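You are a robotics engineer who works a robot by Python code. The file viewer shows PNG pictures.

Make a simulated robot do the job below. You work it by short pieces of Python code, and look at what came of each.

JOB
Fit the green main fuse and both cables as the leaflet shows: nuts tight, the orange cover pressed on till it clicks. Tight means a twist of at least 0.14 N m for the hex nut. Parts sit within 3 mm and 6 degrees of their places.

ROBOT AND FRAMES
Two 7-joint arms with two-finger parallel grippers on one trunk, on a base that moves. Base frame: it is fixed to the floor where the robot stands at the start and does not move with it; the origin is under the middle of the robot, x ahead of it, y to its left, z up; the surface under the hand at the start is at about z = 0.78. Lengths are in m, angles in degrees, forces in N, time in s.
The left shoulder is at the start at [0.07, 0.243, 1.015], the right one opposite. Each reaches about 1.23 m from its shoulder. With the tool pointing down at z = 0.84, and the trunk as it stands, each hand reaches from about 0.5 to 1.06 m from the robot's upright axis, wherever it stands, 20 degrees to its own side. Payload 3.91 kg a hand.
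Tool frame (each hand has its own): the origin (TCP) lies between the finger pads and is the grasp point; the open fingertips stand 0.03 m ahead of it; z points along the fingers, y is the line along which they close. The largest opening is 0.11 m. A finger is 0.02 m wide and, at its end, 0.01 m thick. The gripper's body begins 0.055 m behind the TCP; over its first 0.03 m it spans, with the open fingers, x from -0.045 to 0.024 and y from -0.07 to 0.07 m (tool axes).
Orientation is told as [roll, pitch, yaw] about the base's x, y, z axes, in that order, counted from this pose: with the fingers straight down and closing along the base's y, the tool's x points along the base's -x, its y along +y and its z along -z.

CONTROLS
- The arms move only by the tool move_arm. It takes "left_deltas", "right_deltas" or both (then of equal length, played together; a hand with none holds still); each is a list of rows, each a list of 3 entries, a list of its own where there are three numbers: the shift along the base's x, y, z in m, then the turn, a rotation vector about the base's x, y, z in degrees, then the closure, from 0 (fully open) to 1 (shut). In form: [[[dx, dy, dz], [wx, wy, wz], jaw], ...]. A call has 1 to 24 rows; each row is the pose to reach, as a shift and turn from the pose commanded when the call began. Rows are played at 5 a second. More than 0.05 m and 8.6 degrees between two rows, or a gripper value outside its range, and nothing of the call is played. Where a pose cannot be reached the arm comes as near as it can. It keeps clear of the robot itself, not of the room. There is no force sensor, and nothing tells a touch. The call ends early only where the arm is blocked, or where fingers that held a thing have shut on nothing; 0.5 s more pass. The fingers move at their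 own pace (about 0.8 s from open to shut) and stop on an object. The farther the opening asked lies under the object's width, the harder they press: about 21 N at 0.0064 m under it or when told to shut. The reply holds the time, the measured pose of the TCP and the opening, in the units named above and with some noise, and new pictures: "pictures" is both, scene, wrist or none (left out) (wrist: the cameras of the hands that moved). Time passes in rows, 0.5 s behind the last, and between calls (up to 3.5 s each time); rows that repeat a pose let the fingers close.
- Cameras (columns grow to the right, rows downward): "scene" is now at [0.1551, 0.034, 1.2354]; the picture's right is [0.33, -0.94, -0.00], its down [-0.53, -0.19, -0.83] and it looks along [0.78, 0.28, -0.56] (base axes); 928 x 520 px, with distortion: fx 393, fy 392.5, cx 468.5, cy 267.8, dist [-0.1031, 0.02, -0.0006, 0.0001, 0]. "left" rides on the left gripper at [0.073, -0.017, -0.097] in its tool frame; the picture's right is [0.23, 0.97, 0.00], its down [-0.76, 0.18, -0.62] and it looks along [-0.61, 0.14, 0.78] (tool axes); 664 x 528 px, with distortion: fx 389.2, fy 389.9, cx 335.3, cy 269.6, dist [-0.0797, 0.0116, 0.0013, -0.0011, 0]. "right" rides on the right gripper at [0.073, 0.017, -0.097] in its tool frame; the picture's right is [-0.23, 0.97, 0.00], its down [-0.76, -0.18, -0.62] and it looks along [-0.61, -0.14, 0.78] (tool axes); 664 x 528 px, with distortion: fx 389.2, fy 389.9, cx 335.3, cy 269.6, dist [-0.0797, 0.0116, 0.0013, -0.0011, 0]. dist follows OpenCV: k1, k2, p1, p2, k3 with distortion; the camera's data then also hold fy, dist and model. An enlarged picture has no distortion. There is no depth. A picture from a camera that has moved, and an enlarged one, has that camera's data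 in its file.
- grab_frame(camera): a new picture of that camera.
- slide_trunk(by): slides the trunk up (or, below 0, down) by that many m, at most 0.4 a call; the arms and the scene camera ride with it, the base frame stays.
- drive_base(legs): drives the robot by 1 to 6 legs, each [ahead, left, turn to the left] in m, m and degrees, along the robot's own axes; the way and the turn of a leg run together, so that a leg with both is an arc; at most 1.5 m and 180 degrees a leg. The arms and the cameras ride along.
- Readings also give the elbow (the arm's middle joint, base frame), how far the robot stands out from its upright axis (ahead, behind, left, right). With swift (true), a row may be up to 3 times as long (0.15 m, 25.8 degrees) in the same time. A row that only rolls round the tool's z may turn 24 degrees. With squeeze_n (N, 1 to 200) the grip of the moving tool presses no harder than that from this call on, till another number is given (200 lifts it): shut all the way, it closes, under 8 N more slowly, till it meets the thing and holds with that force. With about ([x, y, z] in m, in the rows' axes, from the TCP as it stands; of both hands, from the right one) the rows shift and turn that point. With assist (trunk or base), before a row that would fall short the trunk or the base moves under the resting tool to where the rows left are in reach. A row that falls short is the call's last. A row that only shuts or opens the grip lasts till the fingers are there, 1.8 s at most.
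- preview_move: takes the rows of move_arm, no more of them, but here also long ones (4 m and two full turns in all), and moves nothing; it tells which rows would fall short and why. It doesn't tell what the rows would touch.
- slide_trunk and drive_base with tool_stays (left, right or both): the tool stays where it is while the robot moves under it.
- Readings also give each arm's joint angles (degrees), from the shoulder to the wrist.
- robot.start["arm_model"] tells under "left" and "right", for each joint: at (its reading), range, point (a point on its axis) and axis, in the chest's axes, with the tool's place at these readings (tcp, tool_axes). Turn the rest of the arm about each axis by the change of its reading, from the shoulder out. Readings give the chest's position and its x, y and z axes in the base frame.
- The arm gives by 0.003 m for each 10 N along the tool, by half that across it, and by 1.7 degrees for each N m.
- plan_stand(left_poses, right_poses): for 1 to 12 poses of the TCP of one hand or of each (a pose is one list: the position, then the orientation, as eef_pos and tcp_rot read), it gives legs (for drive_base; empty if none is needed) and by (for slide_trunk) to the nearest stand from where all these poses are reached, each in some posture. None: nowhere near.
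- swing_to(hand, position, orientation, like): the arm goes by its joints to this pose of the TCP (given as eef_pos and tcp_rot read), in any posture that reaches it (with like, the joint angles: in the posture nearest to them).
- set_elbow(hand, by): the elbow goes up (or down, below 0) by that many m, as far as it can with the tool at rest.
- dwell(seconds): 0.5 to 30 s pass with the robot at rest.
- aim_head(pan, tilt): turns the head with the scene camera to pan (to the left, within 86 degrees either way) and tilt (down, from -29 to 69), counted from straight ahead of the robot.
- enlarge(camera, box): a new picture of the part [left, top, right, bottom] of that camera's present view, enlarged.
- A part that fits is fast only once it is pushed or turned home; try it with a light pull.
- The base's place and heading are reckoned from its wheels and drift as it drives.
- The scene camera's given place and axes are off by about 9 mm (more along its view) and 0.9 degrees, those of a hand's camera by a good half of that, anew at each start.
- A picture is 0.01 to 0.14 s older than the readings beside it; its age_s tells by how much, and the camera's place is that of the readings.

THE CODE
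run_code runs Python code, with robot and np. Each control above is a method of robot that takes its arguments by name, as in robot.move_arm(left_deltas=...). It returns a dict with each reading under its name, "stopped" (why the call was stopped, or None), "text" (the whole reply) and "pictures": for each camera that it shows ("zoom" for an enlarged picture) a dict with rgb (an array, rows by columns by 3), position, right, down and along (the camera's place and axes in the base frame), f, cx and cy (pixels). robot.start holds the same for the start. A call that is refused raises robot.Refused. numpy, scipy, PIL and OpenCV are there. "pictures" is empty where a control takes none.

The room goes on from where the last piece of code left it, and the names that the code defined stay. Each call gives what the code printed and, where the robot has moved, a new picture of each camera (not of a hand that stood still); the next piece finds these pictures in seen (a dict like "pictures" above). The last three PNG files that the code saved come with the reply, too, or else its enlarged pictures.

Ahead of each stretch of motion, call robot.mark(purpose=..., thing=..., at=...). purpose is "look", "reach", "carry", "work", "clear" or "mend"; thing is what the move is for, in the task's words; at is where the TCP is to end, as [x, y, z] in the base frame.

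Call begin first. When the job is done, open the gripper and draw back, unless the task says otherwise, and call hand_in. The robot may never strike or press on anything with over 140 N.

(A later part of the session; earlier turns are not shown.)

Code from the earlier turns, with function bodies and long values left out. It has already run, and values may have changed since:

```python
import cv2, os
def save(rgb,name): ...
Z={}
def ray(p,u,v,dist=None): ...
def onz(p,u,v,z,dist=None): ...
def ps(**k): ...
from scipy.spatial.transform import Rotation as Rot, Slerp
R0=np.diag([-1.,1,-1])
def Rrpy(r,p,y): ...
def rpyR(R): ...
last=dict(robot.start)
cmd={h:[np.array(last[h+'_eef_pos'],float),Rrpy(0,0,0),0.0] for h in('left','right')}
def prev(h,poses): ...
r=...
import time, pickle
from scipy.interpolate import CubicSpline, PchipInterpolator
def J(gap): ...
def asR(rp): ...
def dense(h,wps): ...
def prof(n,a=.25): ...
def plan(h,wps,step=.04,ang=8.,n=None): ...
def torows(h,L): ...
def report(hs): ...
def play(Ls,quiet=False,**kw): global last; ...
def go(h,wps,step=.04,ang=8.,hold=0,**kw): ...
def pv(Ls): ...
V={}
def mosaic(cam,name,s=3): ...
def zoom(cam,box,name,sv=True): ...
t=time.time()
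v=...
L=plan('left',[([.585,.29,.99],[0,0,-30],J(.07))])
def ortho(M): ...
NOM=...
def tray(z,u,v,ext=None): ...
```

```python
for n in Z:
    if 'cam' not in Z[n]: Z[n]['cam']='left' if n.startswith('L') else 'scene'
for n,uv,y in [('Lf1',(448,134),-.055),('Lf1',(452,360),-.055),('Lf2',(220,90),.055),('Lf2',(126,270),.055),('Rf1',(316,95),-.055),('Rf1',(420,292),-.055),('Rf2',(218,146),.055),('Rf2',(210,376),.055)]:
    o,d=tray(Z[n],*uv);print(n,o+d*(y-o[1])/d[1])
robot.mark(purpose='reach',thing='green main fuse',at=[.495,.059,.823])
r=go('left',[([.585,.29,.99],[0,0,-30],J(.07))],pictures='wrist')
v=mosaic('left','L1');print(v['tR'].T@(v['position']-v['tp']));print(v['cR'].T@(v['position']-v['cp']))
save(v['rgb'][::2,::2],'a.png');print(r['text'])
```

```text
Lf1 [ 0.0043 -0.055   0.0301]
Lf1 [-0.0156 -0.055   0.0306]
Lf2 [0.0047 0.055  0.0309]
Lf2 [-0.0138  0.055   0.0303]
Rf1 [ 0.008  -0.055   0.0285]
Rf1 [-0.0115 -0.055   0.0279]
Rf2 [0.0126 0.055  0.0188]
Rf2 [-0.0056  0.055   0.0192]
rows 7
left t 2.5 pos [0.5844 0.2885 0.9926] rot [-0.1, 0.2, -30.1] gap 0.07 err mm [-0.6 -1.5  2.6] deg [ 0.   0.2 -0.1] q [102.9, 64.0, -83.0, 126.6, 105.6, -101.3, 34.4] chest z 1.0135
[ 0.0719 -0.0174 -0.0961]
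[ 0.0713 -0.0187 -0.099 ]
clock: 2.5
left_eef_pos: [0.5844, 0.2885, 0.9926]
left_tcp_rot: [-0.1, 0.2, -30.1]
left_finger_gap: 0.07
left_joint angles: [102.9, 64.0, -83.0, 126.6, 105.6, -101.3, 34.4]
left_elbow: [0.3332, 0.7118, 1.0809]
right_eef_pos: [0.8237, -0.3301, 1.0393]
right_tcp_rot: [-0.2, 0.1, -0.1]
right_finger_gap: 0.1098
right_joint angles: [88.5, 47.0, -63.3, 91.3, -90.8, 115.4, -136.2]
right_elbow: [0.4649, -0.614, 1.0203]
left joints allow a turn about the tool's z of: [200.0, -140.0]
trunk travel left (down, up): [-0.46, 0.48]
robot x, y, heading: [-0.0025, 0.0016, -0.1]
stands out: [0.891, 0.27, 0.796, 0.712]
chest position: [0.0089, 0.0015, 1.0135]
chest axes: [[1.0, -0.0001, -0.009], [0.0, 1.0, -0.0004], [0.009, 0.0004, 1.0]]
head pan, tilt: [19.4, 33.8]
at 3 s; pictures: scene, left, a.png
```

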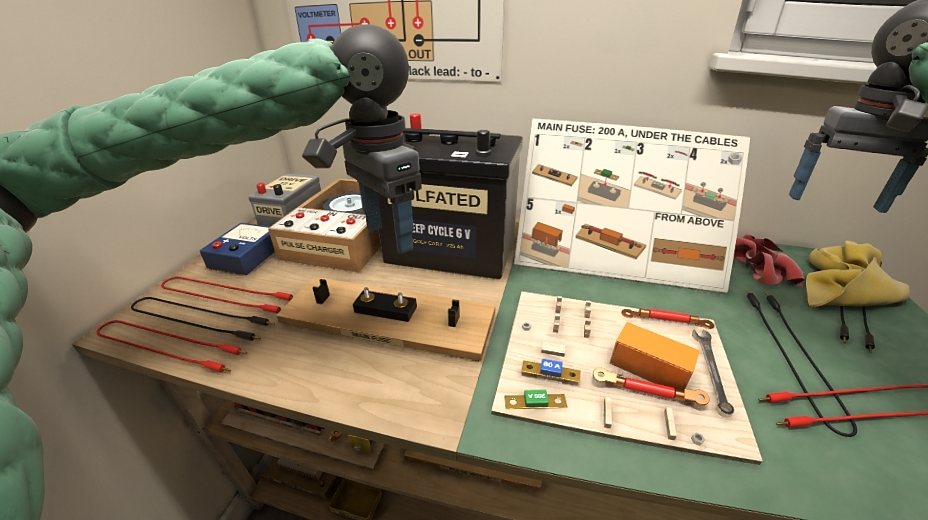

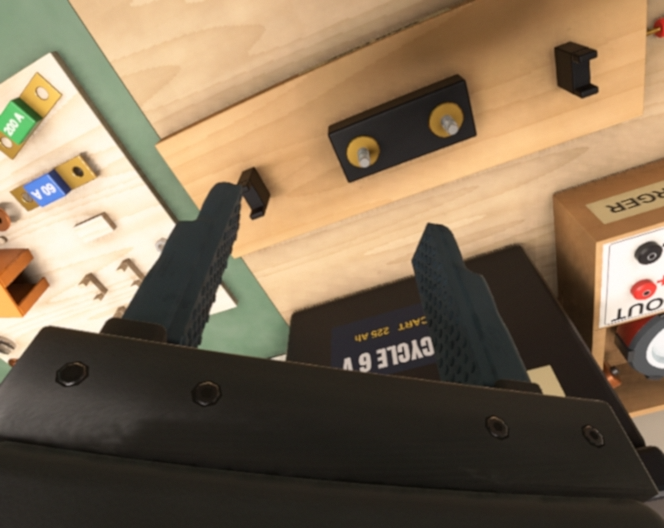

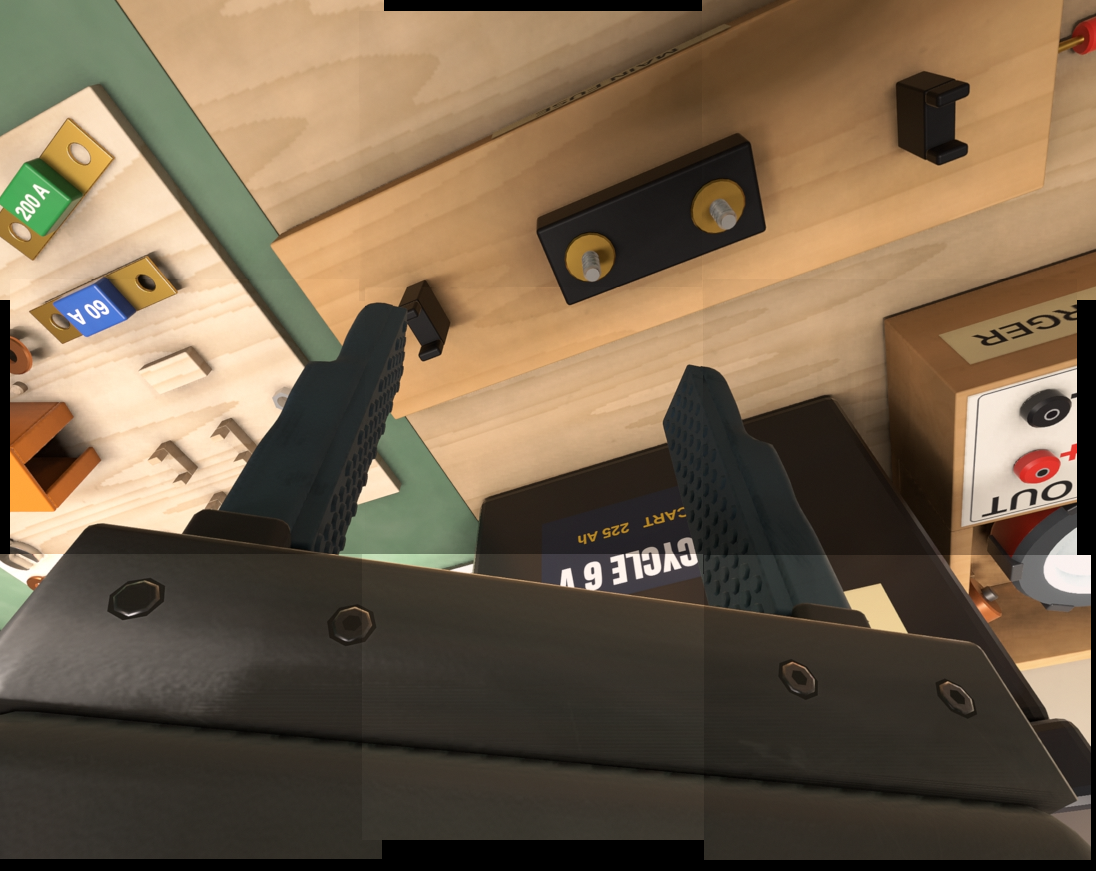

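```python
p=robot.grab_frame(camera='right')['pictures']['right'];print(p['position'],p['right'],p['along'],V['R0']['position'],V['R0']['right'],V['R0']['along'])
p=robot.grab_frame(camera='left')['pictures']['left'];print(p['position'],p['right'],p['along'],V['L1']['position'],V['L1']['right'],V['L1']['along'])
print(seen['scene']['position'],seen['scene']['along'])
mosaic('left','L1b')
zoom('left',[320,65,490,195],'L1s',False);zoom('left',[180,165,300,260],'L1f1',False);zoom('left',[380,205,500,300],'L1f2',False)
r=go('left',[([.495,.059,.89],[0,0,-70],J(.045))],pictures='wrist')
p=r['pictures']['left'];print(p['position'],p['along'])
```

```text
[ 0.7504 -0.3117  1.1378] [ 0.228   0.9736 -0.0037] [ 0.6058 -0.1448 -0.7823] [ 0.7492 -0.312   1.1387] [ 0.2274  0.9739 -0.0017] [ 0.6056 -0.1427 -0.7829]
[0.5139 0.3095 1.089 ] [0.291  0.9567 0.0002] [ 0.5924 -0.1801 -0.7853] [0.5139 0.3095 1.089 ] [0.291  0.9567 0.0002] [ 0.5924 -0.1801 -0.7853]
[0.1548 0.0334 1.2354] [ 0.7785  0.276  -0.5636]
rows 9
left t 5.4 pos [0.4937 0.058  0.8929] rot [0.2, -0.1, -70.1] gap 0.046 err mm [-1.3 -1.   2.9] deg [-0.  -0.2 -0.1] q [97.0, 39.5, -86.8, 136.1, 98.6, -91.4, 26.8] chest z 1.012
[0.4541 0.1198 0.9897] [ 0.3426 -0.5227 -0.7807]
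at 5 s; pictures: scene, left, 091_zoom.png, 092_zoom.png, 093_zoom.png
```

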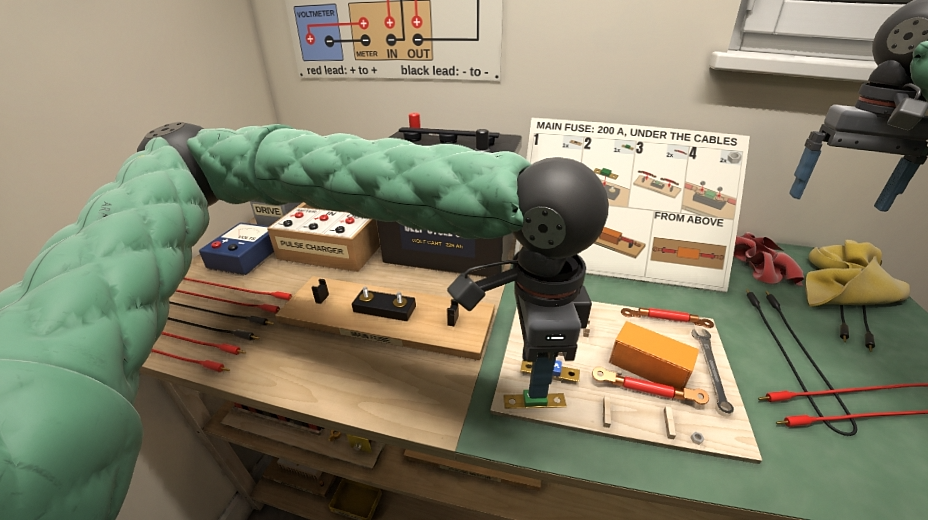

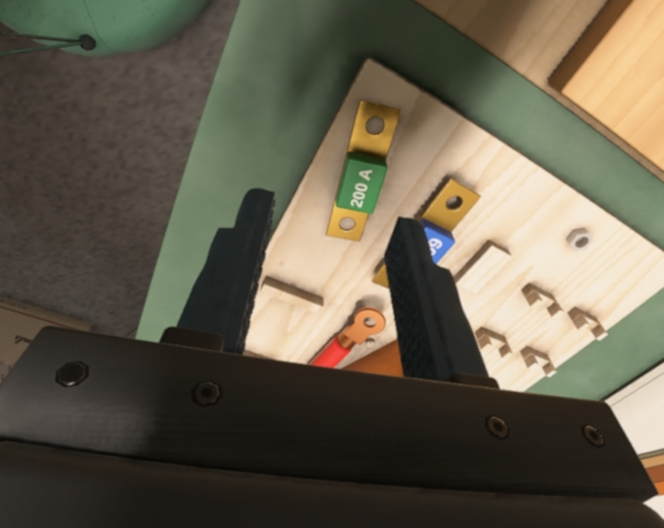

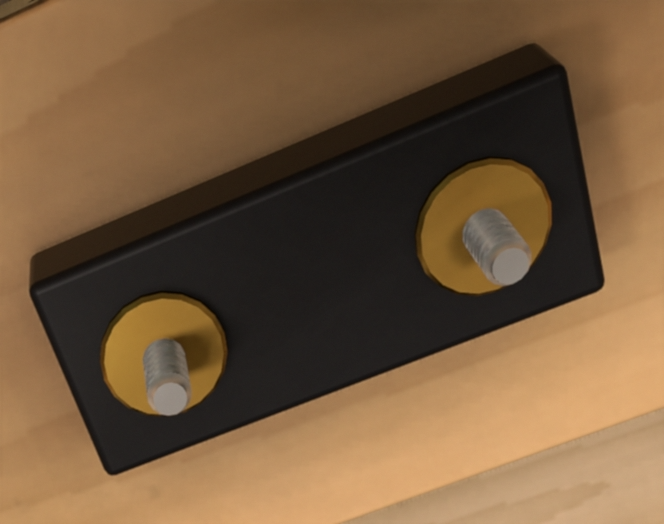

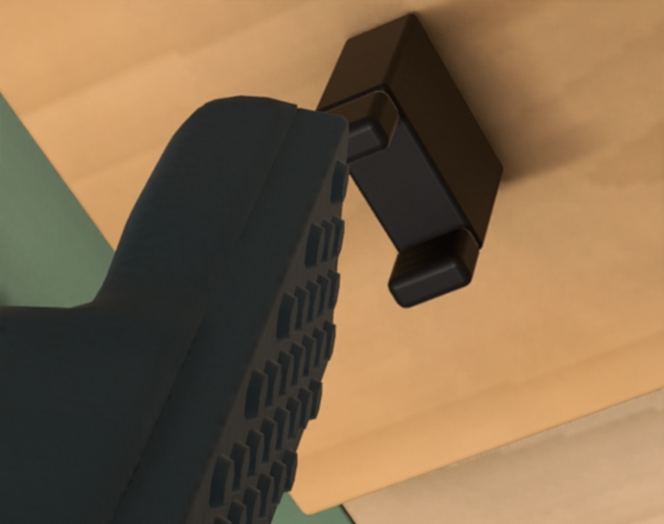

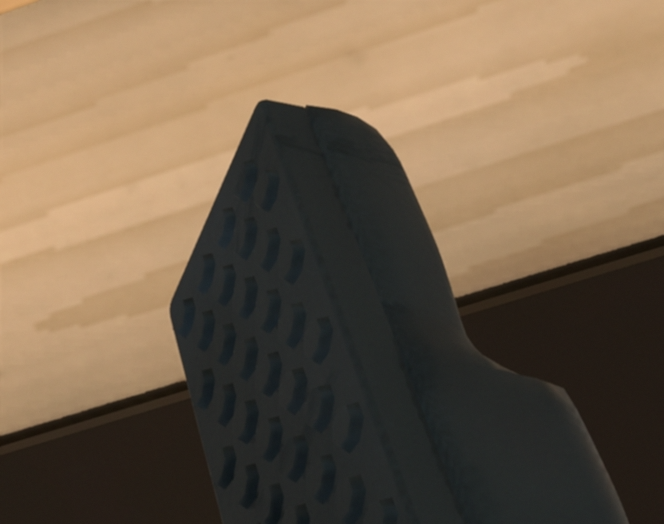

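```python
mosaic('left','L2')
zoom('left',[290,90,440,250],'L2f');zoom('left',[215,170,335,265],'L2f1',False);zoom('left',[350,200,470,295],'L2f2',False)
def camR(v): return ortho(np.c_[v['right'],v['down'],v['along']])
def pose(v): return (v['Pt'],v['PR']) if 'Pt' in v else (np.array(v['position']),camR(v))
def proj(v,X):
    t,R=pose(v);c=(np.asarray(X,float)-t)@R
    return np.stack([v['cx']+v['f']*c[...,0]/c[...,2],v['cy']+v['f']*c[...,1]/c[...,2]],-1)
def vray(v,u,w):
    t,R=pose(v);d=R@np.array([(u-v['cx'])/v['f'],(w-v['cy'])/v['f'],1]);return t,d/np.linalg.norm(d)
def vz(v,u,w,z):
    o,d=vray(v,u,w);return o+d*(z-o[2])/d[2]
def orth(v,z,xr,yr,res):
    xs=np.arange(xr[1],xr[0],-res);ys=np.arange(yr[1],yr[0],-res)
    X=np.stack(np.broadcast_arrays(xs[:,None],ys[None,:],z),-1);uv=proj(v,X).astype(np.float32)
    return cv2.remap(v['rgb'],uv[...,0],uv[...,1],cv2.INTER_LINEAR)
save(np.vstack([orth(V[n],.79,(.44,.76),(-.1,.6),.0007) for n in('S0','L0','L1','L2')]),'a.png')
save(np.hstack([Z['L2f1']['rgb'],Z['L2f2']['rgb']]),'b.png')
```

```text
at 5 s; pictures: L2f.png, a.png, b.png
```

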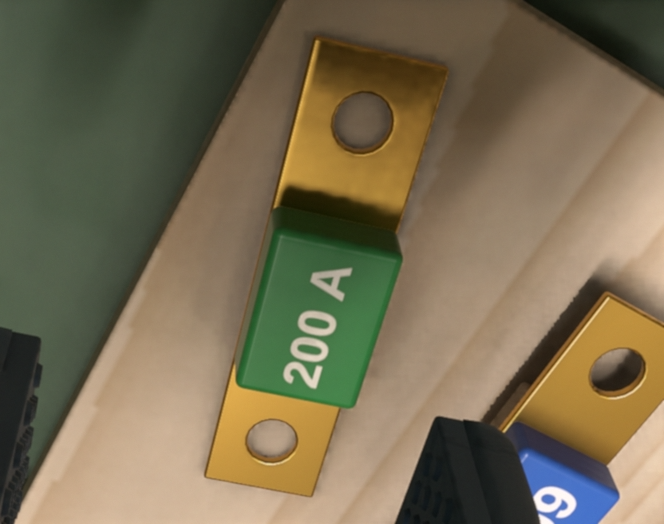

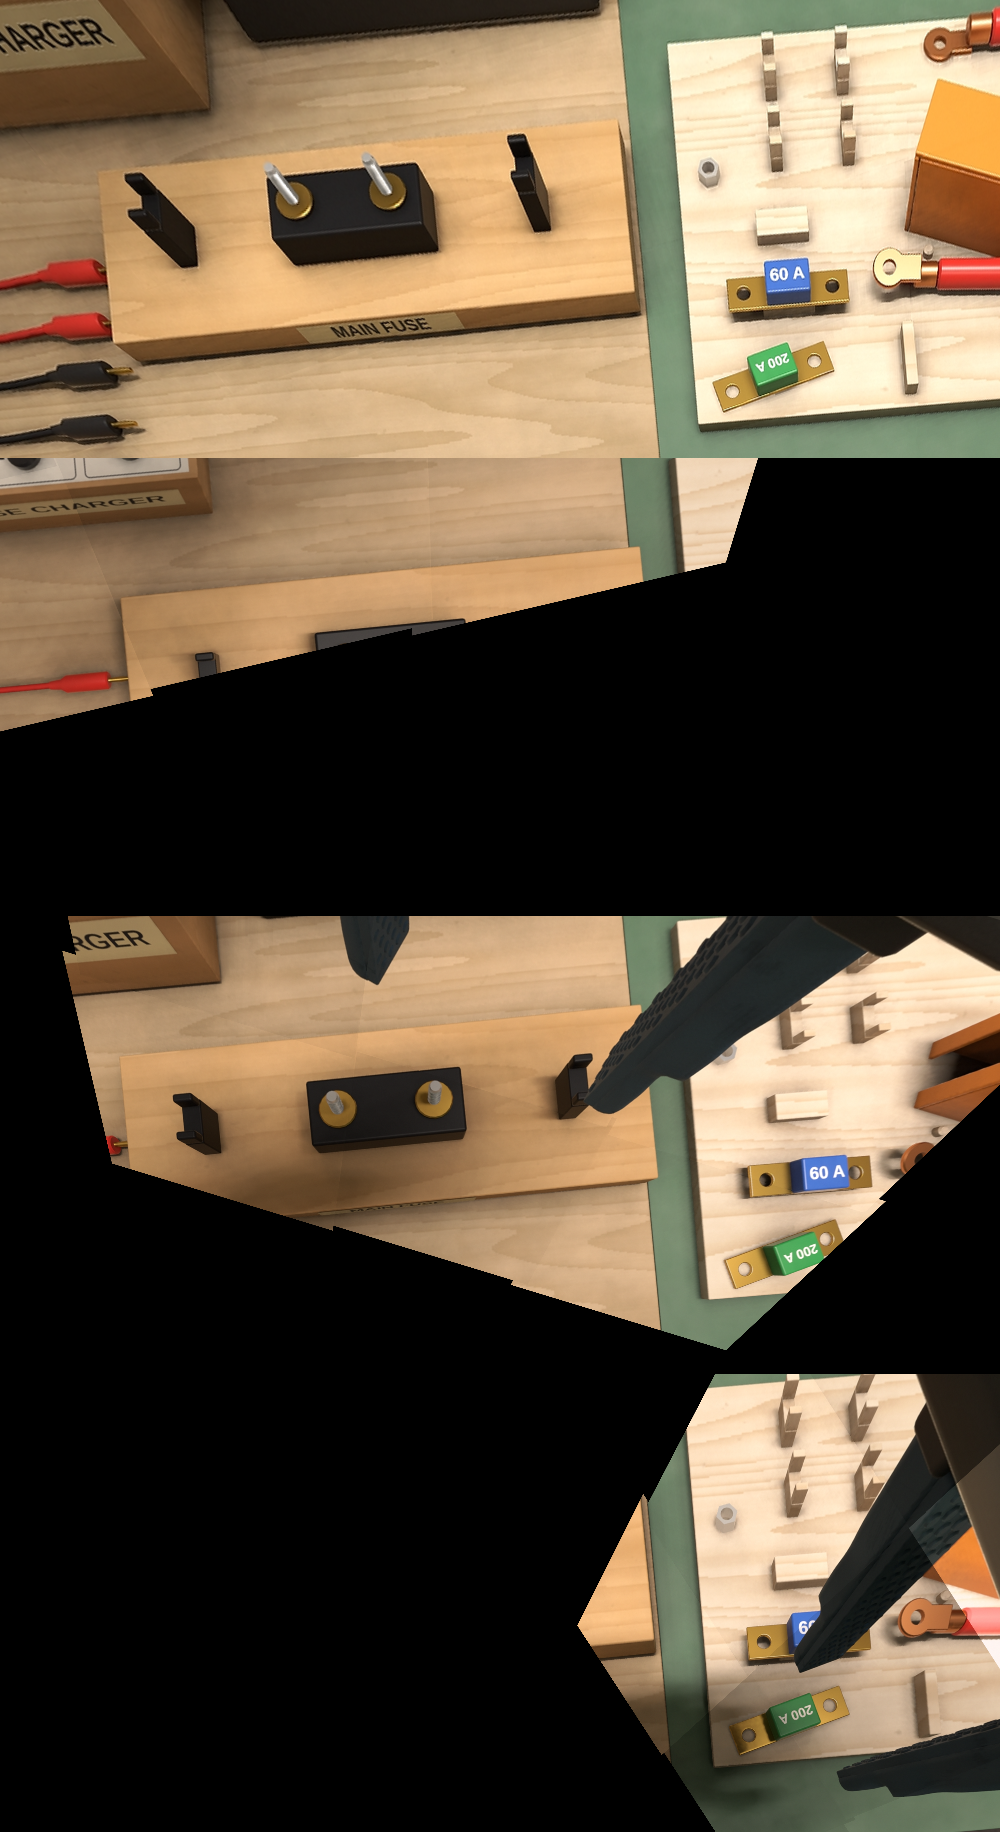

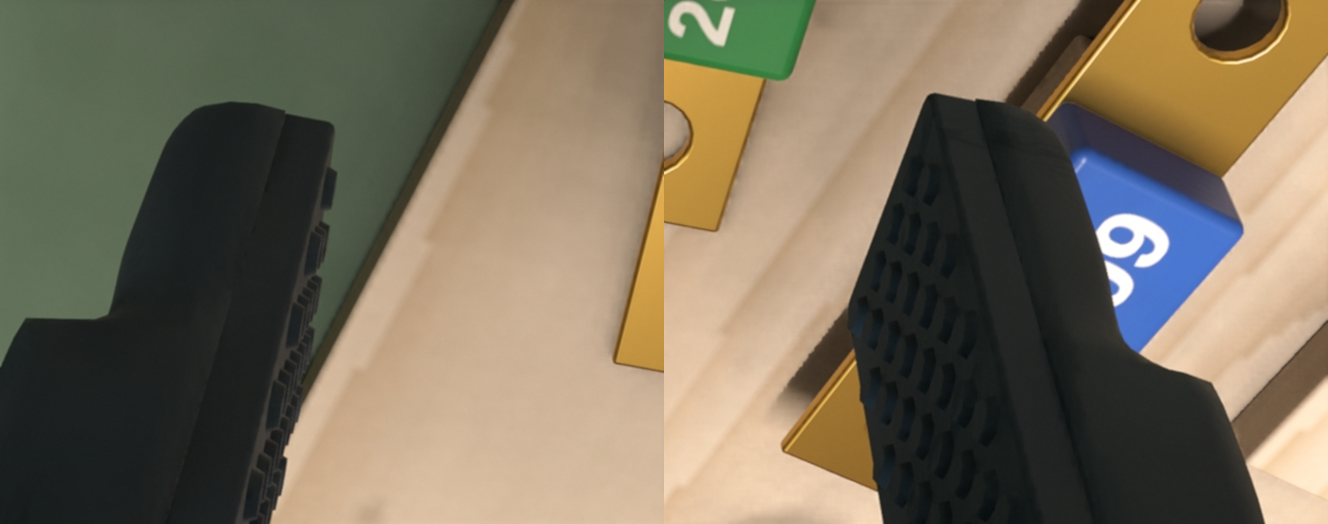

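```python
from scipy.sparse import lil_matrix
OBS=[] # view, point, u,v, sigma(px)
def addo(vn,pn,X,s=2.): OBS.append((vn,pn,*proj(V[vn],X),s))
def z2v(z,vn,u,w):
    v=V[vn];return (v['cx']+v['f']*(u-z['cx'])/z['f'],v['cy']+v['f']*(w-z['cy'])/z['f'])
man={'S0':(0,dict(gh1=(732,391),gh2=(814,361),bh1=(743,293),FR=(618,121),FL=(100,171),NR=(634,287),sL=(270,168),sR=(368,156),pL=(294,200),pR=(386,191),tNL=(698,423),eye=(889,267),nut=(709,166),chg=(209,108))),
'L0':(458,dict(FR=(640,547),FL=(121,598),chg=(213,511))),
'L1':(916,dict(FR=(641,1005),FL=(120,1056),NR=(657,1177),gh1=(744,1269),gh2=(826,1239),bh1=(766,1179),sL=(333,1097),sR=(435,1086),pL=(337,1108),pR=(434,1099),tNL=(707,1298),chg=(220,981))),
'L2':(1374,dict(NR=(655,1650),gh1=(749,1735),gh2=(830,1705),bh1=(763,1642),tNL=(714,1765),eye=(917,1618),nut=(727,1513)))}
PT={}
for vn,(off,d) in man.items():
    for pn,(c,rw) in d.items():
        X=np.array([.76-(rw-off)*.0007,.6-c*.0007,.79]);addo(vn,pn,X);PT[pn]=X
FING=[('Lf1',(448,134),1,-1,.11),('Lf1',(452,360),-1,-1,.11),('Lf2',(220,90),1,1,.11),('Lf2',(126,270),-1,1,.11),
('Rf1',(316,95),1,-1,.11),('Rf1',(420,292),-1,-1,.11),('Rf2',(218,146),1,1,.11),('Rf2',(210,376),-1,1,.11),
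('L1f1',(348,118),1,-1,.07),('L1f2',(260,99),1,1,.07),('L1f2',(169,310),-1,1,.07),('L2f1',(335,123),1,-1,.0458),('L2f2',(264,92),1,1,.0458),('L2f2',(183,311),-1,1,.0458)]
EXT={h:NOM[h] for h in NOM};FP=np.array([.01,.0005,.03])
PLANE={} # point -> plane name
PZ={}
def rv(x): return Rot.from_rotvec(x).as_matrix()
def lg(R): return Rot.from_matrix(R).as_rotvec()
def toolmeas(v):
    t,R=NOM[v['cam']];R2=camR(v)@R.T;p2=v['position']-R2@t
    w=.35
    return w*v['tp']+(1-w)*p2, rv(.5*lg(R2@v['tR'].T))@v['tR']
def BA(verbose=True):
    global FP
    vs=sorted({o[0] for o in OBS});ps=sorted({o[1] for o in OBS});pl=sorted(PZ)
    vi=np.array([vs.index(o[0]) for o in OBS]);pidx={p:i for i,p in enumerate(ps)};pi=np.array([pidx[o[1]] for o in OBS]);uv=np.array([o[2:4] for o in OBS]);sg=np.array([o[4] for o in OBS])
    K=np.array([[V[n]['f'],V[n]['cx'],V[n]['cy']] for n in vs])[vi]
    base=[(np.array(V[n]['position']),camR(V[n])) if V[n]['cam']=='scene' else toolmeas(V[n]) for n in vs]
    pp=[(pidx[p],pl.index(PLANE[p])) for p in ps if p in PLANE];ppa=np.array(pp,int).reshape(-1,2)
    nv=len(vs);o1=15;o2=o1+6*nv;o3=o2+len(pl)
    x0=np.r_[np.concatenate([np.r_[EXT[h][0]-NOM[h][0],lg(EXT[h][1]@NOM[h][1].T)] for h in('left','right')]),FP,np.concatenate([V[n].get('dx',np.zeros(6)) for n in vs]),[PZ[k] for k in pl],np.concatenate([PT[p] for p in ps])]
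    def un(x):
        E={h:(NOM[h][0]+x[6*i:6*i+3],rv(x[6*i+3:6*i+6])@NOM[h][1]) for i,h in enumerate(('left','right'))};T=[];Rr=[];TT=[]
        for i,n in enumerate(vs):
            d=x[o1+6*i:o1+6*i+6];p=base[i][0]+d[:3];R=rv(d[3:])@base[i][1];TT.append((p,R));c=V[n]['cam']
            if c!='scene': p,R=p+R@E[c][0],R@E[c][1]
            T.append(p);Rr.append(R)
        return E,np.array(T),np.array(Rr),TT
    sv=np.concatenate([[.009]*3+[.016]*3 if V[n]['cam']=='scene' else [.0008]*3+[.002]*3 for n in vs])
    def f(x):
        E,T,Rr,_=un(x);X=x[o3:].reshape(-1,3)
        c=np.einsum('ni,nij->nj',X[pi]-T[vi],Rr[vi]);e=((K[:,1:]+K[:,:1]*c[:,:2]/c[:,2:]-uv)/sg[:,None])
        e=e/(1+(e**2).sum(1,keepdims=True)/4)**.35
        fe=[]
        for n,q,sx,sy,g in FING:
            z=Z[n];t,R=E[z['cam']];c=(np.array([sx*x[12],sy*(g/2+x[13]),x[14]])-t)@R;fe+=[(z['cx']+z['f']*c[0]/c[2]-q[0])/3,(z['cy']+z['f']*c[1]/c[2]-q[1])/3]
        return np.r_[e.ravel(),(X[ppa[:,0],2]-x[o2+ppa[:,1]])/.0002,x[o1:o2]/sv,fe,x[:12]/np.array(([.004]*3+[.007]*3)*2),(x[12:15]-[.01,.0005,.03])/[.0005,.0005,.001]]
    m=len(f(x0));S=lil_matrix((m,len(x0)),dtype=int)
    for k in range(len(OBS)):
        S[2*k:2*k+2,:12]=1;S[2*k:2*k+2,o1+6*vi[k]:o1+6*vi[k]+6]=1;S[2*k:2*k+2,o3+3*pi[k]:o3+3*pi[k]+3]=1
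    b=2*len(OBS)
    for k,(a,c) in enumerate(pp): S[b+k,o3+3*a+2]=1;S[b+k,o2+c]=1
    b+=len(pp)
    for k in range(6*nv): S[b+k,o1+k]=1
    S[b+6*nv:,:15]=1
    from scipy.optimize._numdiff import approx_derivative,group_columns
    from scipy.sparse.linalg import spsolve
    import scipy.sparse as sp
    S=S.tocsr();g=group_columns(S);x=x0
    for it in range(25):
        r0=f(x);Jm=approx_derivative(f,x,method='2-point',abs_step=1e-7,sparsity=(S,g));H=(Jm.T@Jm+sp.eye(len(x))*100).tocsc();dx=-spsolve(H,Jm.T@r0);a=1.
        while (f(x+a*dx)**2).sum()>(r0**2).sum() and a>.01: a/=2
        if (f(x+a/2*dx)**2).sum()<(f(x+a*dx)**2).sum(): a/=2
        x=x+a*dx
        if np.abs(a*dx).max()<2e-6: break
    E,T,Rr,TT=un(x);EXT.update(E);FP=x[12:15]
    for i,n in enumerate(vs): V[n].update(Pt=T[i],PR=Rr[i],dx=x[o1+6*i:o1+6*i+6],Tp=TT[i][0],TR=TT[i][1])
    for i,p in enumerate(ps): PT[p]=x[o3+3*i:o3+3*i+3]
    for i,k in enumerate(pl): PZ[k]=x[o2+i]
    r0=f(x)
    if verbose:
        print('it',it,'rms',np.sqrt((r0[:2*len(OBS)]**2).mean()),'n',len(OBS),'finger',FP,'planes',{k:round(v,4) for k,v in PZ.items()})
        for i,h in enumerate(('left','right')): print(h,np.round(x[6*i:6*i+3]*1e3,2),np.round(np.degrees(x[6*i+3:6*i+6]),2))
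        for n in vs:
            v=V[n];print(n,np.round(v['dx'][:3]*1e3,1),np.round(np.degrees(v['dx'][3:]),2),*( ('vs cmd',np.round((v['Tp']-v['cp'])*1e3,1),np.round(np.degrees(lg(v['TR']@v['cR'].T)),2)) if 'cp' in v else ()))
    return r0
r0=BA()
for p in PT: print(p,PT[p])
```

```text
it 20 rms 0.6079324345886956 n 36 finger [0.0097 0.0008 0.0299] planes {}
left [ 5.85 -0.41 -2.42] [-0.31  0.17  0.4 ]
right [ 0.93 -1.95  3.17] [-0.01  0.05 -0.16]
L0 [ 0.1  0.1 -0.1] [ 0.01 -0.01  0.02] vs cmd [ 1.4  0.  -0.3] [-0.01 -0.01  0.02]
L1 [-0.1  0.  -0. ] [-0.    0.    0.02] vs cmd [-0.2 -1.9  2. ] [ 0.05  0.22 -0.04]
L2 [-0.1 -0.1  0.1] [ 0.01 -0.01 -0.04] vs cmd [-0.3 -1.8  3. ] [-0.03 -0.24 -0.11]
S0 [13.5 -3.6 -1.6] [ 0.08 -0.43 -0.6 ]
gh1 [0.5057 0.0812 0.7885]
gh2 [0.5265 0.0233 0.7885]
bh1 [0.5672 0.0726 0.7971]
FR [0.687  0.1576 0.798 ]
FL [0.6544 0.5148 0.8003]
NR [0.5656 0.1474 0.7917]
sL [0.6084 0.361  0.8419]
sR [0.6147 0.3011 0.8412]
pL [0.6095 0.3624 0.8218]
pR [0.6141 0.3012 0.823 ]
tNL [0.485  0.106  0.7861]
eye [ 0.5789 -0.0282  0.8023]
nut [0.6626 0.0958 0.791 ]
chg [0.7177 0.454  0.7826]
at 5 s; pictures: none, as the robot has not moved
```

```python
PZ.update(table=.78,tray=.787,board=.797)
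for p in('FR','FL','NR'): PLANE[p]='board'
PLANE['tNL']='tray'
r0=BA()
def handmask(v):
    m=np.ones(v['rgb'].shape[:2],np.uint8);m[v['rgb'].sum(2)==0]=0
    if v['cam']=='scene': return m
    t,R=EXT[v['cam']];g=v['gap']/2
    boxes=[((-.012,.012),(s*(g-.002),s*(g+.02)),(-.06,.032)) for s in(1,-1)]
    for b in boxes:
        X=np.array([[x,y,z] for x in b[0] for y in b[1] for z in b[2]]);c=(X-t)@R;uv=np.c_[v['cx']+v['f']*c[:,0]/c[:,2],v['cy']+v['f']*c[:,1]/c[:,2]]
        cv2.fillConvexPoly(m,cv2.convexHull(uv.astype(np.int32)),0)
    X=np.array([[.017,-.075,-.055],[.017,.075,-.055]]);c=(X-t)@R;uv=np.c_[v['cx']+v['f']*c[:,0]/c[:,2],v['cy']+v['f']*c[:,1]/c[:,2]]
    cv2.fillConvexPoly(m,cv2.convexHull(np.r_[uv,[[-600,1800],[2900,1800]]].astype(np.int32)),0)
    if 'xmask' in v: m[v['xmask']]=0
    return m
def hp(im):
    g=np.log(im.astype(np.float32).mean(2)+10);return cv2.GaussianBlur(g,(0,0),1.2)-cv2.GaussianBlur(g,(0,0),6)
REG={'tray':((.47,.80),(-.25,.14)),'board':((.52,.70),(.14,.53)),'table':((.42,.8),(.14,.65))}
def automatch(views,planes=('tray','board','table'),res=.0004,hw=26,sr=8,thr=.75,stepp=40):
    global OBS
    for pl in planes:
        xr,yr=REG[pl];O={}
        for n in views:
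            v=V[n];im=orth(v,PZ[pl],xr,yr,res);m=orth({**v,'rgb':handmask(v)},PZ[pl],xr,yr,res)
            f=im.astype(float)+1;rg=f[...,0]/f[...,1];gb=f[...,1]/f[...,2]
            lo,hi={'tray':(1.03,1.45),'board':(1.38,2.3),'table':(1.15,1.7)}[pl]
            ok=(rg>1.0)&(rg<1.6)&(gb>lo)&(gb<hi)&(f.mean(2)>60)&(m>0);h=hp(im);ok&=np.abs(h)<.12
            O[n]=(h,cv2.blur(ok.astype(np.float32),(2*hw+9,2*hw+9))>.985)
        OBS=[o for o in OBS if not o[1].startswith('a'+pl)]
        H,W=O[views[0]][0].shape;cnt={n:0 for n in views}
        for i in range(hw+sr+2,H-hw-sr-2,stepp):
            for j in range(hw+sr+2,W-hw-sr-2,stepp):
                av=[n for n in views if O[n][1][i,j]]
                if len(av)<2: continue
                T=O[av[0]][0][i-hw:i+hw+1,j-hw:j+hw+1];got=[(av[0],0,0)]
                for n in av[1:]:
                    c=cv2.matchTemplate(O[n][0][i-hw-sr:i+hw+sr+1,j-hw-sr:j+hw+sr+1],T,cv2.TM_CCOEFF_NORMED);a,b=np.unravel_index(c.argmax(),c.shape)
                    if c[a,b]<thr or min(a,b)==0 or max(a,b)==2*sr: continue
                    Hs=np.array([[c[a+1,b]+c[a-1,b]-2*c[a,b],(c[a+1,b+1]+c[a-1,b-1]-c[a+1,b-1]-c[a-1,b+1])/4],[0,c[a,b+1]+c[a,b-1]-2*c[a,b]]]);Hs[1,0]=Hs[0,1]
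                    if np.linalg.eigvalsh(-Hs)[0]<.006: continue
                    d=-np.linalg.solve(Hs,[(c[a+1,b]-c[a-1,b])/2,(c[a,b+1]-c[a,b-1])/2]);got.append((n,a-sr+d[0],b-sr+d[1]))
                if len(got)<2: continue
                pn=f'a{pl}{i}_{j}';PLANE[pn]=pl
                for n,a,b in got:
                    X=np.array([xr[1]-(i+a)*res,yr[1]-(j+b)*res,PZ[pl]]);addo(n,pn,X,V[n]['f']*.0003/np.linalg.norm(X-pose(V[n])[0]));PT[pn]=X;cnt[n]+=1
        print(pl,cnt)
automatch(['S0','L0','L1','L2']);r0=BA()
automatch(['S0','L0','L1','L2']);r0=BA()
for p in PT:
    if p[0]!='a': print(p,PT[p])
```

```text
it 6 rms 0.630847920616322 n 36 finger [0.0097 0.0008 0.0299] planes {'table': np.float64(0.78), 'tray': np.float64(0.7865), 'board': np.float64(0.798)}
left [ 5.97 -0.24 -2.37] [-0.25  0.12  0.43]
right [ 0.92 -1.96  3.18] [-0.01  0.05 -0.16]
L0 [0.1 0.2 0. ] [ 0.02 -0.01 -0.  ] vs cmd [ 1.4  0.1 -0.2] [ 0.01 -0.01 -0.  ]
L1 [-0.2 -0.1 -0.2] [-0.02  0.01  0.03] vs cmd [-0.2 -2.   1.8] [ 0.04  0.23 -0.03]
L2 [-0.1 -0.1  0.2] [ 0.01 -0.01 -0.03] vs cmd [-0.3 -1.8  3.2] [-0.04 -0.24 -0.1 ]
S0 [14.2 -2.5 -2.1] [-0.06 -0.44 -0.59]
tray {'S0': 29, 'L0': 2, 'L1': 11, 'L2': 22}
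board {'S0': 18, 'L0': 6, 'L1': 19, 'L2': 1}
table {'S0': 79, 'L0': 61, 'L1': 46, 'L2': 0}
it 10 rms 0.350144941028871 n 330 finger [0.0097 0.0008 0.0299] planes {'table': np.float64(0.7803), 'tray': np.float64(0.7894), 'board': np.float64(0.8003)}
left [ 6.18  0.14 -2.4 ] [-0.14  0.05  0.51]
right [ 0.95 -1.96  3.15] [-0.02  0.04 -0.16]
L0 [ 0.   0.1 -0. ] [-0.01  0.03 -0.01] vs cmd [ 1.3 -0.  -0.2] [-0.02  0.03 -0.01]
L1 [-0.3  0.1  0.2] [-0.03 -0.05 -0.02] vs cmd [-0.4 -1.8  2.2] [ 0.03  0.17 -0.09]
L2 [ 0.1 -0.2 -0.1] [ 0.01 -0.    0.01] vs cmd [-0.  -1.9  2.8] [-0.03 -0.23 -0.06]
S0 [17.  -3.2 -3.4] [ 0.12 -0.37 -0.57]
tray {'S0': 29, 'L0': 2, 'L1': 11, 'L2': 22}
board {'S0': 20, 'L0': 2, 'L1': 20, 'L2': 1}
table {'S0': 74, 'L0': 55, 'L1': 45, 'L2': 0}
it 7 rms 0.3667313218709079 n 317 finger [0.0097 0.0008 0.0299] planes {'table': np.float64(0.7802), 'tray': np.float64(0.7892), 'board': np.float64(0.8002)}
left [ 6.14  0.1  -2.43] [-0.15  0.07  0.5 ]
right [ 0.95 -1.96  3.14] [-0.01  0.04 -0.16]
L0 [ 0.  0. -0.] [ 0.01  0.02 -0.02] vs cmd [ 1.3 -0.  -0.2] [ 0.    0.01 -0.02]
L1 [-0.3  0.1  0.2] [-0.02 -0.03 -0.02] vs cmd [-0.3 -1.8  2.2] [ 0.04  0.18 -0.09]
L2 [ 0.1 -0.1 -0.2] [0.   0.02 0.02] vs cmd [-0.1 -1.9  2.8] [-0.04 -0.21 -0.05]
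S0 [17.1 -3.3 -3.7] [ 0.14 -0.38 -0.56]
gh1 [0.5052 0.0815 0.7905]
gh2 [0.5256 0.0244 0.791 ]
bh1 [0.5663 0.073  0.7987]
FR [0.686  0.1577 0.8002]
FL [0.6548 0.514  0.8002]
NR [0.5606 0.1462 0.8002]
sL [0.6087 0.3607 0.8417]
sR [0.6149 0.3008 0.8412]
pL [0.6097 0.362  0.8218]
pR [0.6141 0.3008 0.8233]
tNL [0.4846 0.1063 0.7892]
eye [ 0.5773 -0.0264  0.8047]
nut [0.6584 0.096  0.7944]
chg [0.7179 0.4531 0.7826]
at 5 s; pictures: none, as the robot has not moved
```

```python
def zz(zn,vn,u,w,z): return vz(V[vn],*z2v(Z[zn],vn,u,w),z)
def tri(rays):
    A=sum(np.eye(3)-np.outer(d,d) for o,d in rays);b=sum((np.eye(3)-np.outer(d,d))@o for o,d in rays);X=np.linalg.solve(A,b)
    return X,[round(np.linalg.norm(np.cross(X-o,d))*1e3,2) for o,d in rays]
def zr(zn,vn,u,w): return vray(V[vn],*z2v(Z[zn],vn,u,w))
C=np.array([zz('L2f','L2',*q,.7912) for q in[(316,38),(448,66),(313,496),(205,477)]]);print(C,C.mean(0),[np.linalg.norm(C[i]-C[i-1]) for i in range(4)])
d=C[0]+C[1]-C[2]-C[3];print(np.degrees(np.arctan2(d[1],d[0]))-180)
print(np.linalg.norm(zz('L2f','L2',333,120,.7912)-zz('L2f','L2',393,123,.7912)),zz('L2f','L2',362,122,.7912),zz('L2f','L2',272,442,.7912))
print(tri([zr('L2f','L2',310,347),zr('p1','S0',308,328)]))
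print(tri([zr('L1s','L1',510,266),zr('c','S0',250,90)]),tri([zr('L1s','L1',170,399),zr('c','S0',641,150)]))
print(tri([zr('L1s','L1',485,228),zr('c','S0',269,195)]),tri([zr('L1s','L1',165,356),zr('c','S0',654,256)]))
OFF={'left':np.array([0,-.0015,.002]),'right':np.zeros(3)}
r=go('left',[(np.r_[C.mean(0)[:2],.84]-OFF['left'],[0,0,-70.3],J(.04))],step=.025,pictures='none')
mosaic('left','L3');zoom('left',[230,90,450,330],'L3f')
```

```text
[[0.4916 0.0885 0.7912]
 [0.5113 0.0962 0.7912]
 [0.5398 0.0185 0.7912]
 [0.5196 0.011  0.7912]] [0.5156 0.0536 0.7912] [np.float64(0.08243021039722509), np.float64(0.021102905667269918), np.float64(0.08271325605276146), np.float64(0.021582514720733772)]
-70.01409249595999
0.009626782861185287 [0.5051 0.0821 0.7912] [0.5261 0.0245 0.7912]
(array([0.517 , 0.0493, 0.8023]), [np.float64(0.04), np.float64(0.04)])
(array([0.6097, 0.3619, 0.8412]), [np.float64(0.05), np.float64(0.05)]) (array([0.6152, 0.301 , 0.8413]), [np.float64(0.01), np.float64(0.01)])
(array([0.6096, 0.362 , 0.8217]), [np.float64(0.21), np.float64(0.21)]) (array([0.6151, 0.3012, 0.8216]), [np.float64(0.17), np.float64(0.17)])
rows 3
left t 6.5 pos [0.5136 0.0552 0.8413] rot [0.0, 0.3, -70.1] gap 0.039 err mm [-2.   0.1  3.3] deg [0.3 0.1 0.2] q [92.9, 39.2, -90.0, 134.3, 92.5, -90.0, 24.9] chest z 1.012
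at 7 s; pictures: scene, left, L3f.png
```

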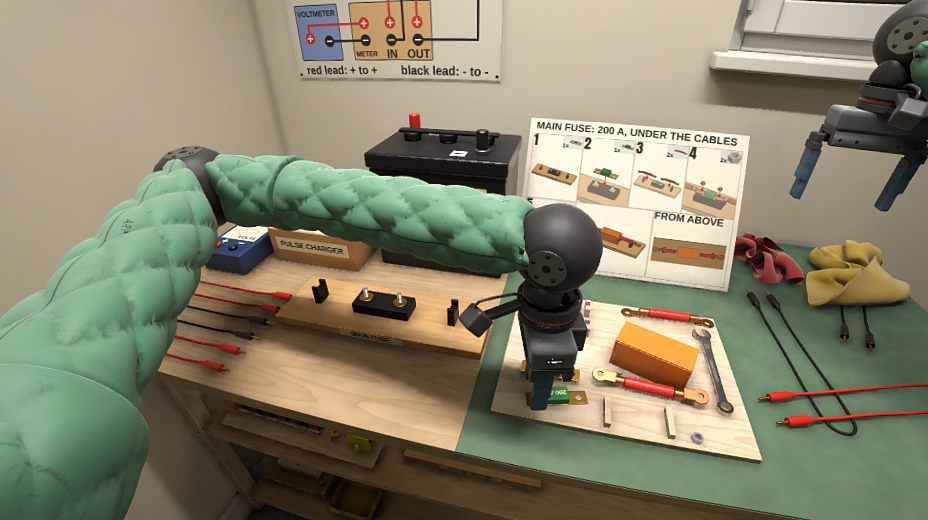

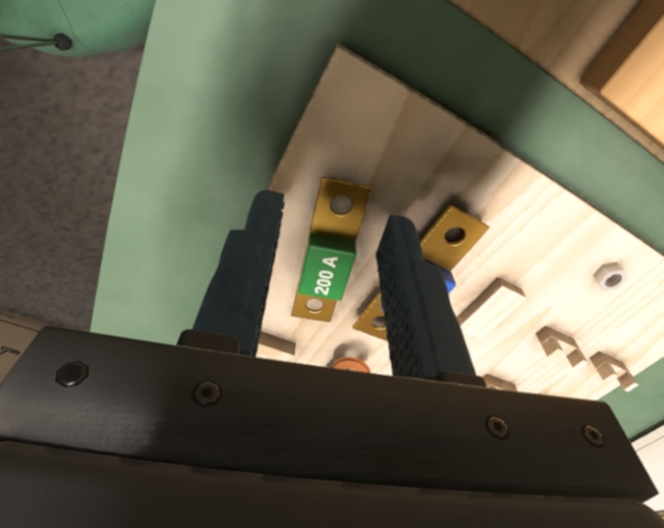

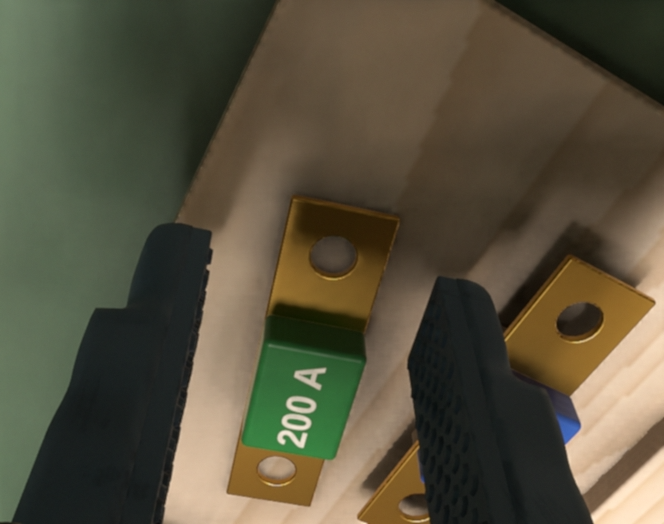

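```python
def addz(zn,vn,pts,s=1.5,init=None):
    for pn,q in pts.items():
        OBS[:]=[o for o in OBS if not(o[0]==vn and o[1]==pn)]
        OBS.append((vn,pn,*z2v(Z[zn],vn,*q),max(.7,s*V[vn]['f']/Z[zn]['f'])))
        if pn not in PT: PT[pn]=zz(zn,vn,*q,init or .80)
def initv(n):
    v=V[n];p,R=toolmeas(v);t,Rc=EXT[v['cam']];v.update(Pt=p+R@t,PR=R@Rc,Tp=p,TR=R)
initv('L3')
addz('L2f','L2',dict(g1=(316,38),g2=(448,66),g3=(313,496),g4=(205,477),gh1=(362,122),gh2=(272,442),bh1=(617,373)))
addz('L3f','L3',dict(g1=(292,198),g2=(400,216),g3=(310,506),g4=(226,493),gh1=(333,257),gh2=(276,471),bh1=(579,323)))
addz('p1','S0',dict(g1=(113,404),g2=(104,325),g3=(454,320),g4=(473,398),gh1=(154,361),gh2=(416,358),bh1=(250,156)))
addz('L1s','L1',dict(sL=(510,266),sR=(170,399),pL=(485,228),pR=(165,356)));addz('c','S0',dict(sL=(250,90),sR=(641,150),pL=(269,195),pR=(654,256)))
r0=BA(False);automatch(['S0','L0','L1','L2','L3']);r0=BA()
for p in PT:
    if p[0]!='a': print(p,PT[p])
```

```text
tray {'S0': 29, 'L0': 2, 'L1': 11, 'L2': 23, 'L3': 8}
board {'S0': 21, 'L0': 4, 'L1': 21, 'L2': 1, 'L3': 0}
table {'S0': 75, 'L0': 57, 'L1': 47, 'L2': 0, 'L3': 0}
it 4 rms 0.6687601535868619 n 350 finger [0.0097 0.0008 0.0299] planes {'table': np.float64(0.7799), 'tray': np.float64(0.7889), 'board': np.float64(0.7999)}
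left [ 6.13  0.03 -2.45] [-0.16  0.08  0.47]
right [ 0.96 -1.95  3.13] [-0.01  0.04 -0.16]
L0 [0.1 0.  0.1] [-0.01  0.01 -0.02] vs cmd [ 1.3 -0.1 -0.1] [-0.02  0.01 -0.02]
L1 [-0.2 -0.   0.2] [-0.05 -0.03 -0.03] vs cmd [-0.2 -1.9  2.2] [ 0.01  0.19 -0.09]
L2 [ 0.2 -0.7 -0.3] [0.01 0.03 0.03] vs cmd [ 0.  -2.4  2.7] [-0.04 -0.21 -0.04]
L3 [-0.2  0.8 -0. ] [ 0.03 -0.04  0.01] vs cmd [-1.  -1.   2.6] [0.27 0.04 0.2 ]
S0 [16.8 -3.8 -3.3] [ 0.13 -0.37 -0.54]
gh1 [0.5053 0.0815 0.7908]
gh2 [0.526  0.0239 0.7909]
bh1 [0.5669 0.072  0.7985]
FR [0.6863 0.1573 0.7999]
FL [0.6549 0.514  0.7999]
NR [0.5608 0.1457 0.7999]
sL [0.6098 0.3617 0.841 ]
sR [0.6153 0.3008 0.841 ]
pL [0.6096 0.362  0.8214]
pR [0.6153 0.301  0.8213]
tNL [0.4847 0.1057 0.7889]
eye [ 0.5775 -0.027   0.8044]
nut [0.6586 0.0956 0.7942]
chg [0.7181 0.453  0.7823]
g1 [0.4919 0.0877 0.7897]
g2 [0.5117 0.0954 0.7902]
g3 [0.5408 0.0169 0.7892]
g4 [0.5199 0.0099 0.79  ]
at 7 s; pictures: none, as the robot has not moved
```

```python
OBS[:]=[o for o in OBS if o[1] not in('g1','g2','g3','g4')]
OFF['left']=np.array([-.0008,-.001,.0024])
pf=np.array([.5157,.0527,.8203])
r=go('left',[(pf-OFF['left'],[0,0,-70.3],J(.036))],step=.012,pictures='none')
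r=go('left',[(cmd['left'][0],None,1.)],pictures='none')
zoom('left',[230,130,450,330],'L4f')
```

```text
rows 2
left t 7.4 pos [0.5162 0.0531 0.8199] rot [-0.2, 0.0, -70.1] gap 0.0358 err mm [-0.3 -0.6  2. ] deg [-0.1  0.2  0.2] q [91.2, 39.2, -91.0, 134.1, 90.0, -89.0, 24.8] chest z 1.012
rows 1
left t 7.9 pos [0.5158 0.0529 0.8195] rot [-0.2, 0.0, -70.1] gap 0.0209 err mm [-0.7 -0.8  1.6] deg [-0.1  0.2  0.2] q [91.2, 39.1, -91.0, 134.1, 90.0, -89.0, 24.8] chest z 1.012
at 8 s; pictures: scene, left, L4f.png
```

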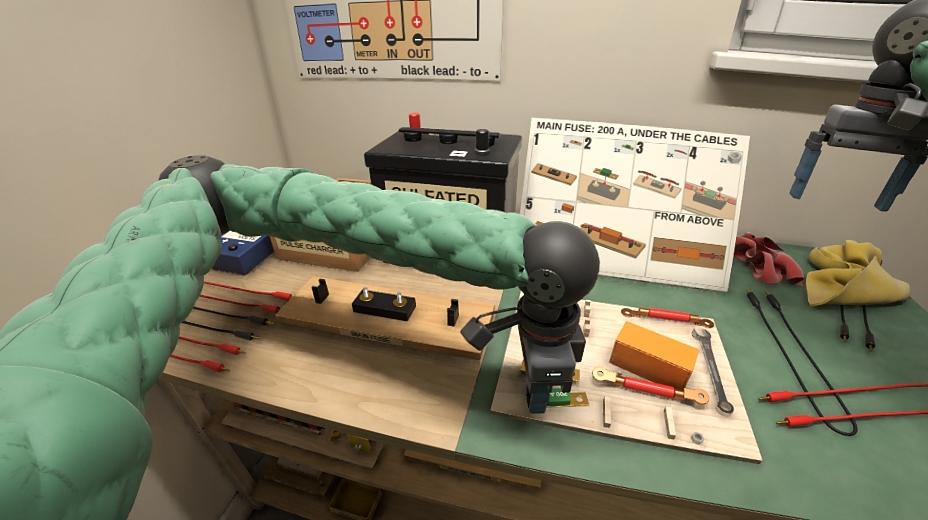

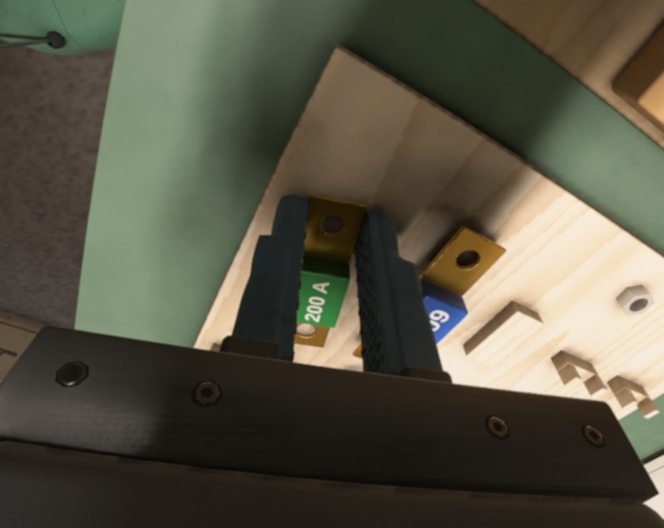

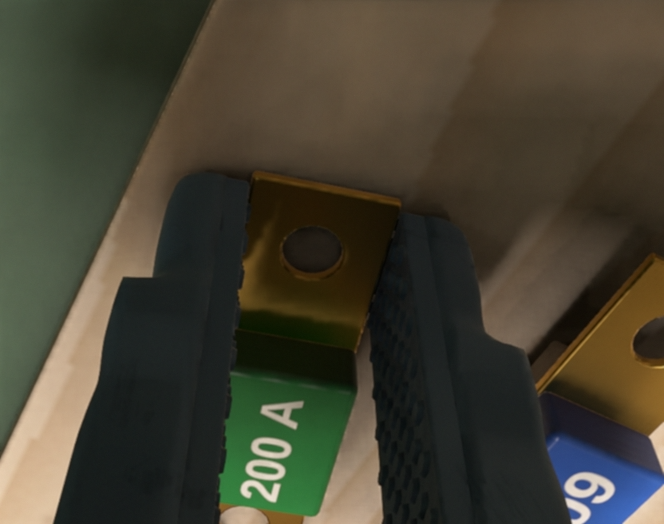

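```python
OBS[:]=[o for o in OBS if not(o[0]=='L3' and o[1] in('gh1','gh2'))]
mosaic('left','L4');initv('L4')
r0=BA(False);automatch(['S0','L0','L1','L2','L3','L4']);r0=BA()
save(np.vstack([np.hstack([orth(V[n],.7909,(.47,.60),(-.06,.12),.0003) for n in ns]) for ns in(('S0','L2'),('L3','L4'))]),'a.png')
C=np.array([zz('L3f','L3',*q,.7909) for q in[(292,198),(400,216),(310,506),(226,493)]]);print(C,C.mean(0),[np.linalg.norm(C[i]-C[i-1]) for i in range(4)])
d=C[0]+C[1]-C[2]-C[3];print(np.degrees(np.arctan2(d[1],d[0]))-180)
print([zz('L4f','L4',*q,.7909) for q in[(252,172),(402,202),(313,252)]])
zoom('scene',[485,280,775,470],'b')
```

```text
tray {'S0': 30, 'L0': 2, 'L1': 11, 'L2': 23, 'L3': 8, 'L4': 8}
board {'S0': 21, 'L0': 4, 'L1': 20, 'L2': 1, 'L3': 0, 'L4': 0}
table {'S0': 75, 'L0': 57, 'L1': 48, 'L2': 0, 'L3': 0, 'L4': 0}
it 5 rms 0.36040871009755937 n 345 finger [0.0097 0.0008 0.0299] planes {'table': np.float64(0.7801), 'tray': np.float64(0.7891), 'board': np.float64(0.8001)}
left [ 6.18  0.03 -2.4 ] [-0.16  0.05  0.47]
right [ 0.95 -1.95  3.14] [-0.01  0.04 -0.16]
L0 [ 0.1 -0.   0.1] [-0.01  0.02 -0.03] vs cmd [ 1.3 -0.1 -0.1] [-0.02  0.02 -0.03]
L1 [-0.1  0.   0.2] [-0.04 -0.02 -0.05] vs cmd [-0.1 -1.9  2.2] [ 0.02  0.2  -0.11]
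L2 [ 0.3 -0.5 -0.2] [0.01 0.02 0.  ] vs cmd [ 0.1 -2.2  2.8] [-0.03 -0.21 -0.07]
L3 [0.  0.8 0. ] [ 0.01 -0.02  0.05] vs cmd [-0.8 -1.   2.7] [0.26 0.05 0.23]
L4 [-0.4 -0.2 -0.1] [-0.02 -0.01  0.04] vs cmd [ 0.4 -1.4  2.4] [-0.11  0.11  0.25]
S0 [17.  -3.6 -3.3] [ 0.12 -0.37 -0.56]
[[ 0.5053  0.0608  0.7909]
 [ 0.5251  0.069   0.7909]
 [ 0.5532 -0.0091  0.7909]
 [ 0.5328 -0.0165  0.7909]] [0.5291 0.026  0.7909] [np.float64(0.08210080098253814), np.float64(0.02143879866701096), np.float64(0.08299570299657986), np.float64(0.021712106924531717)]
-70.27570742890666
[array([0.5022, 0.0595, 0.7909]), array([0.523 , 0.067 , 0.7909]), array([0.5166, 0.0529, 0.7909])]
at 8 s; pictures: a.png, b.png
```

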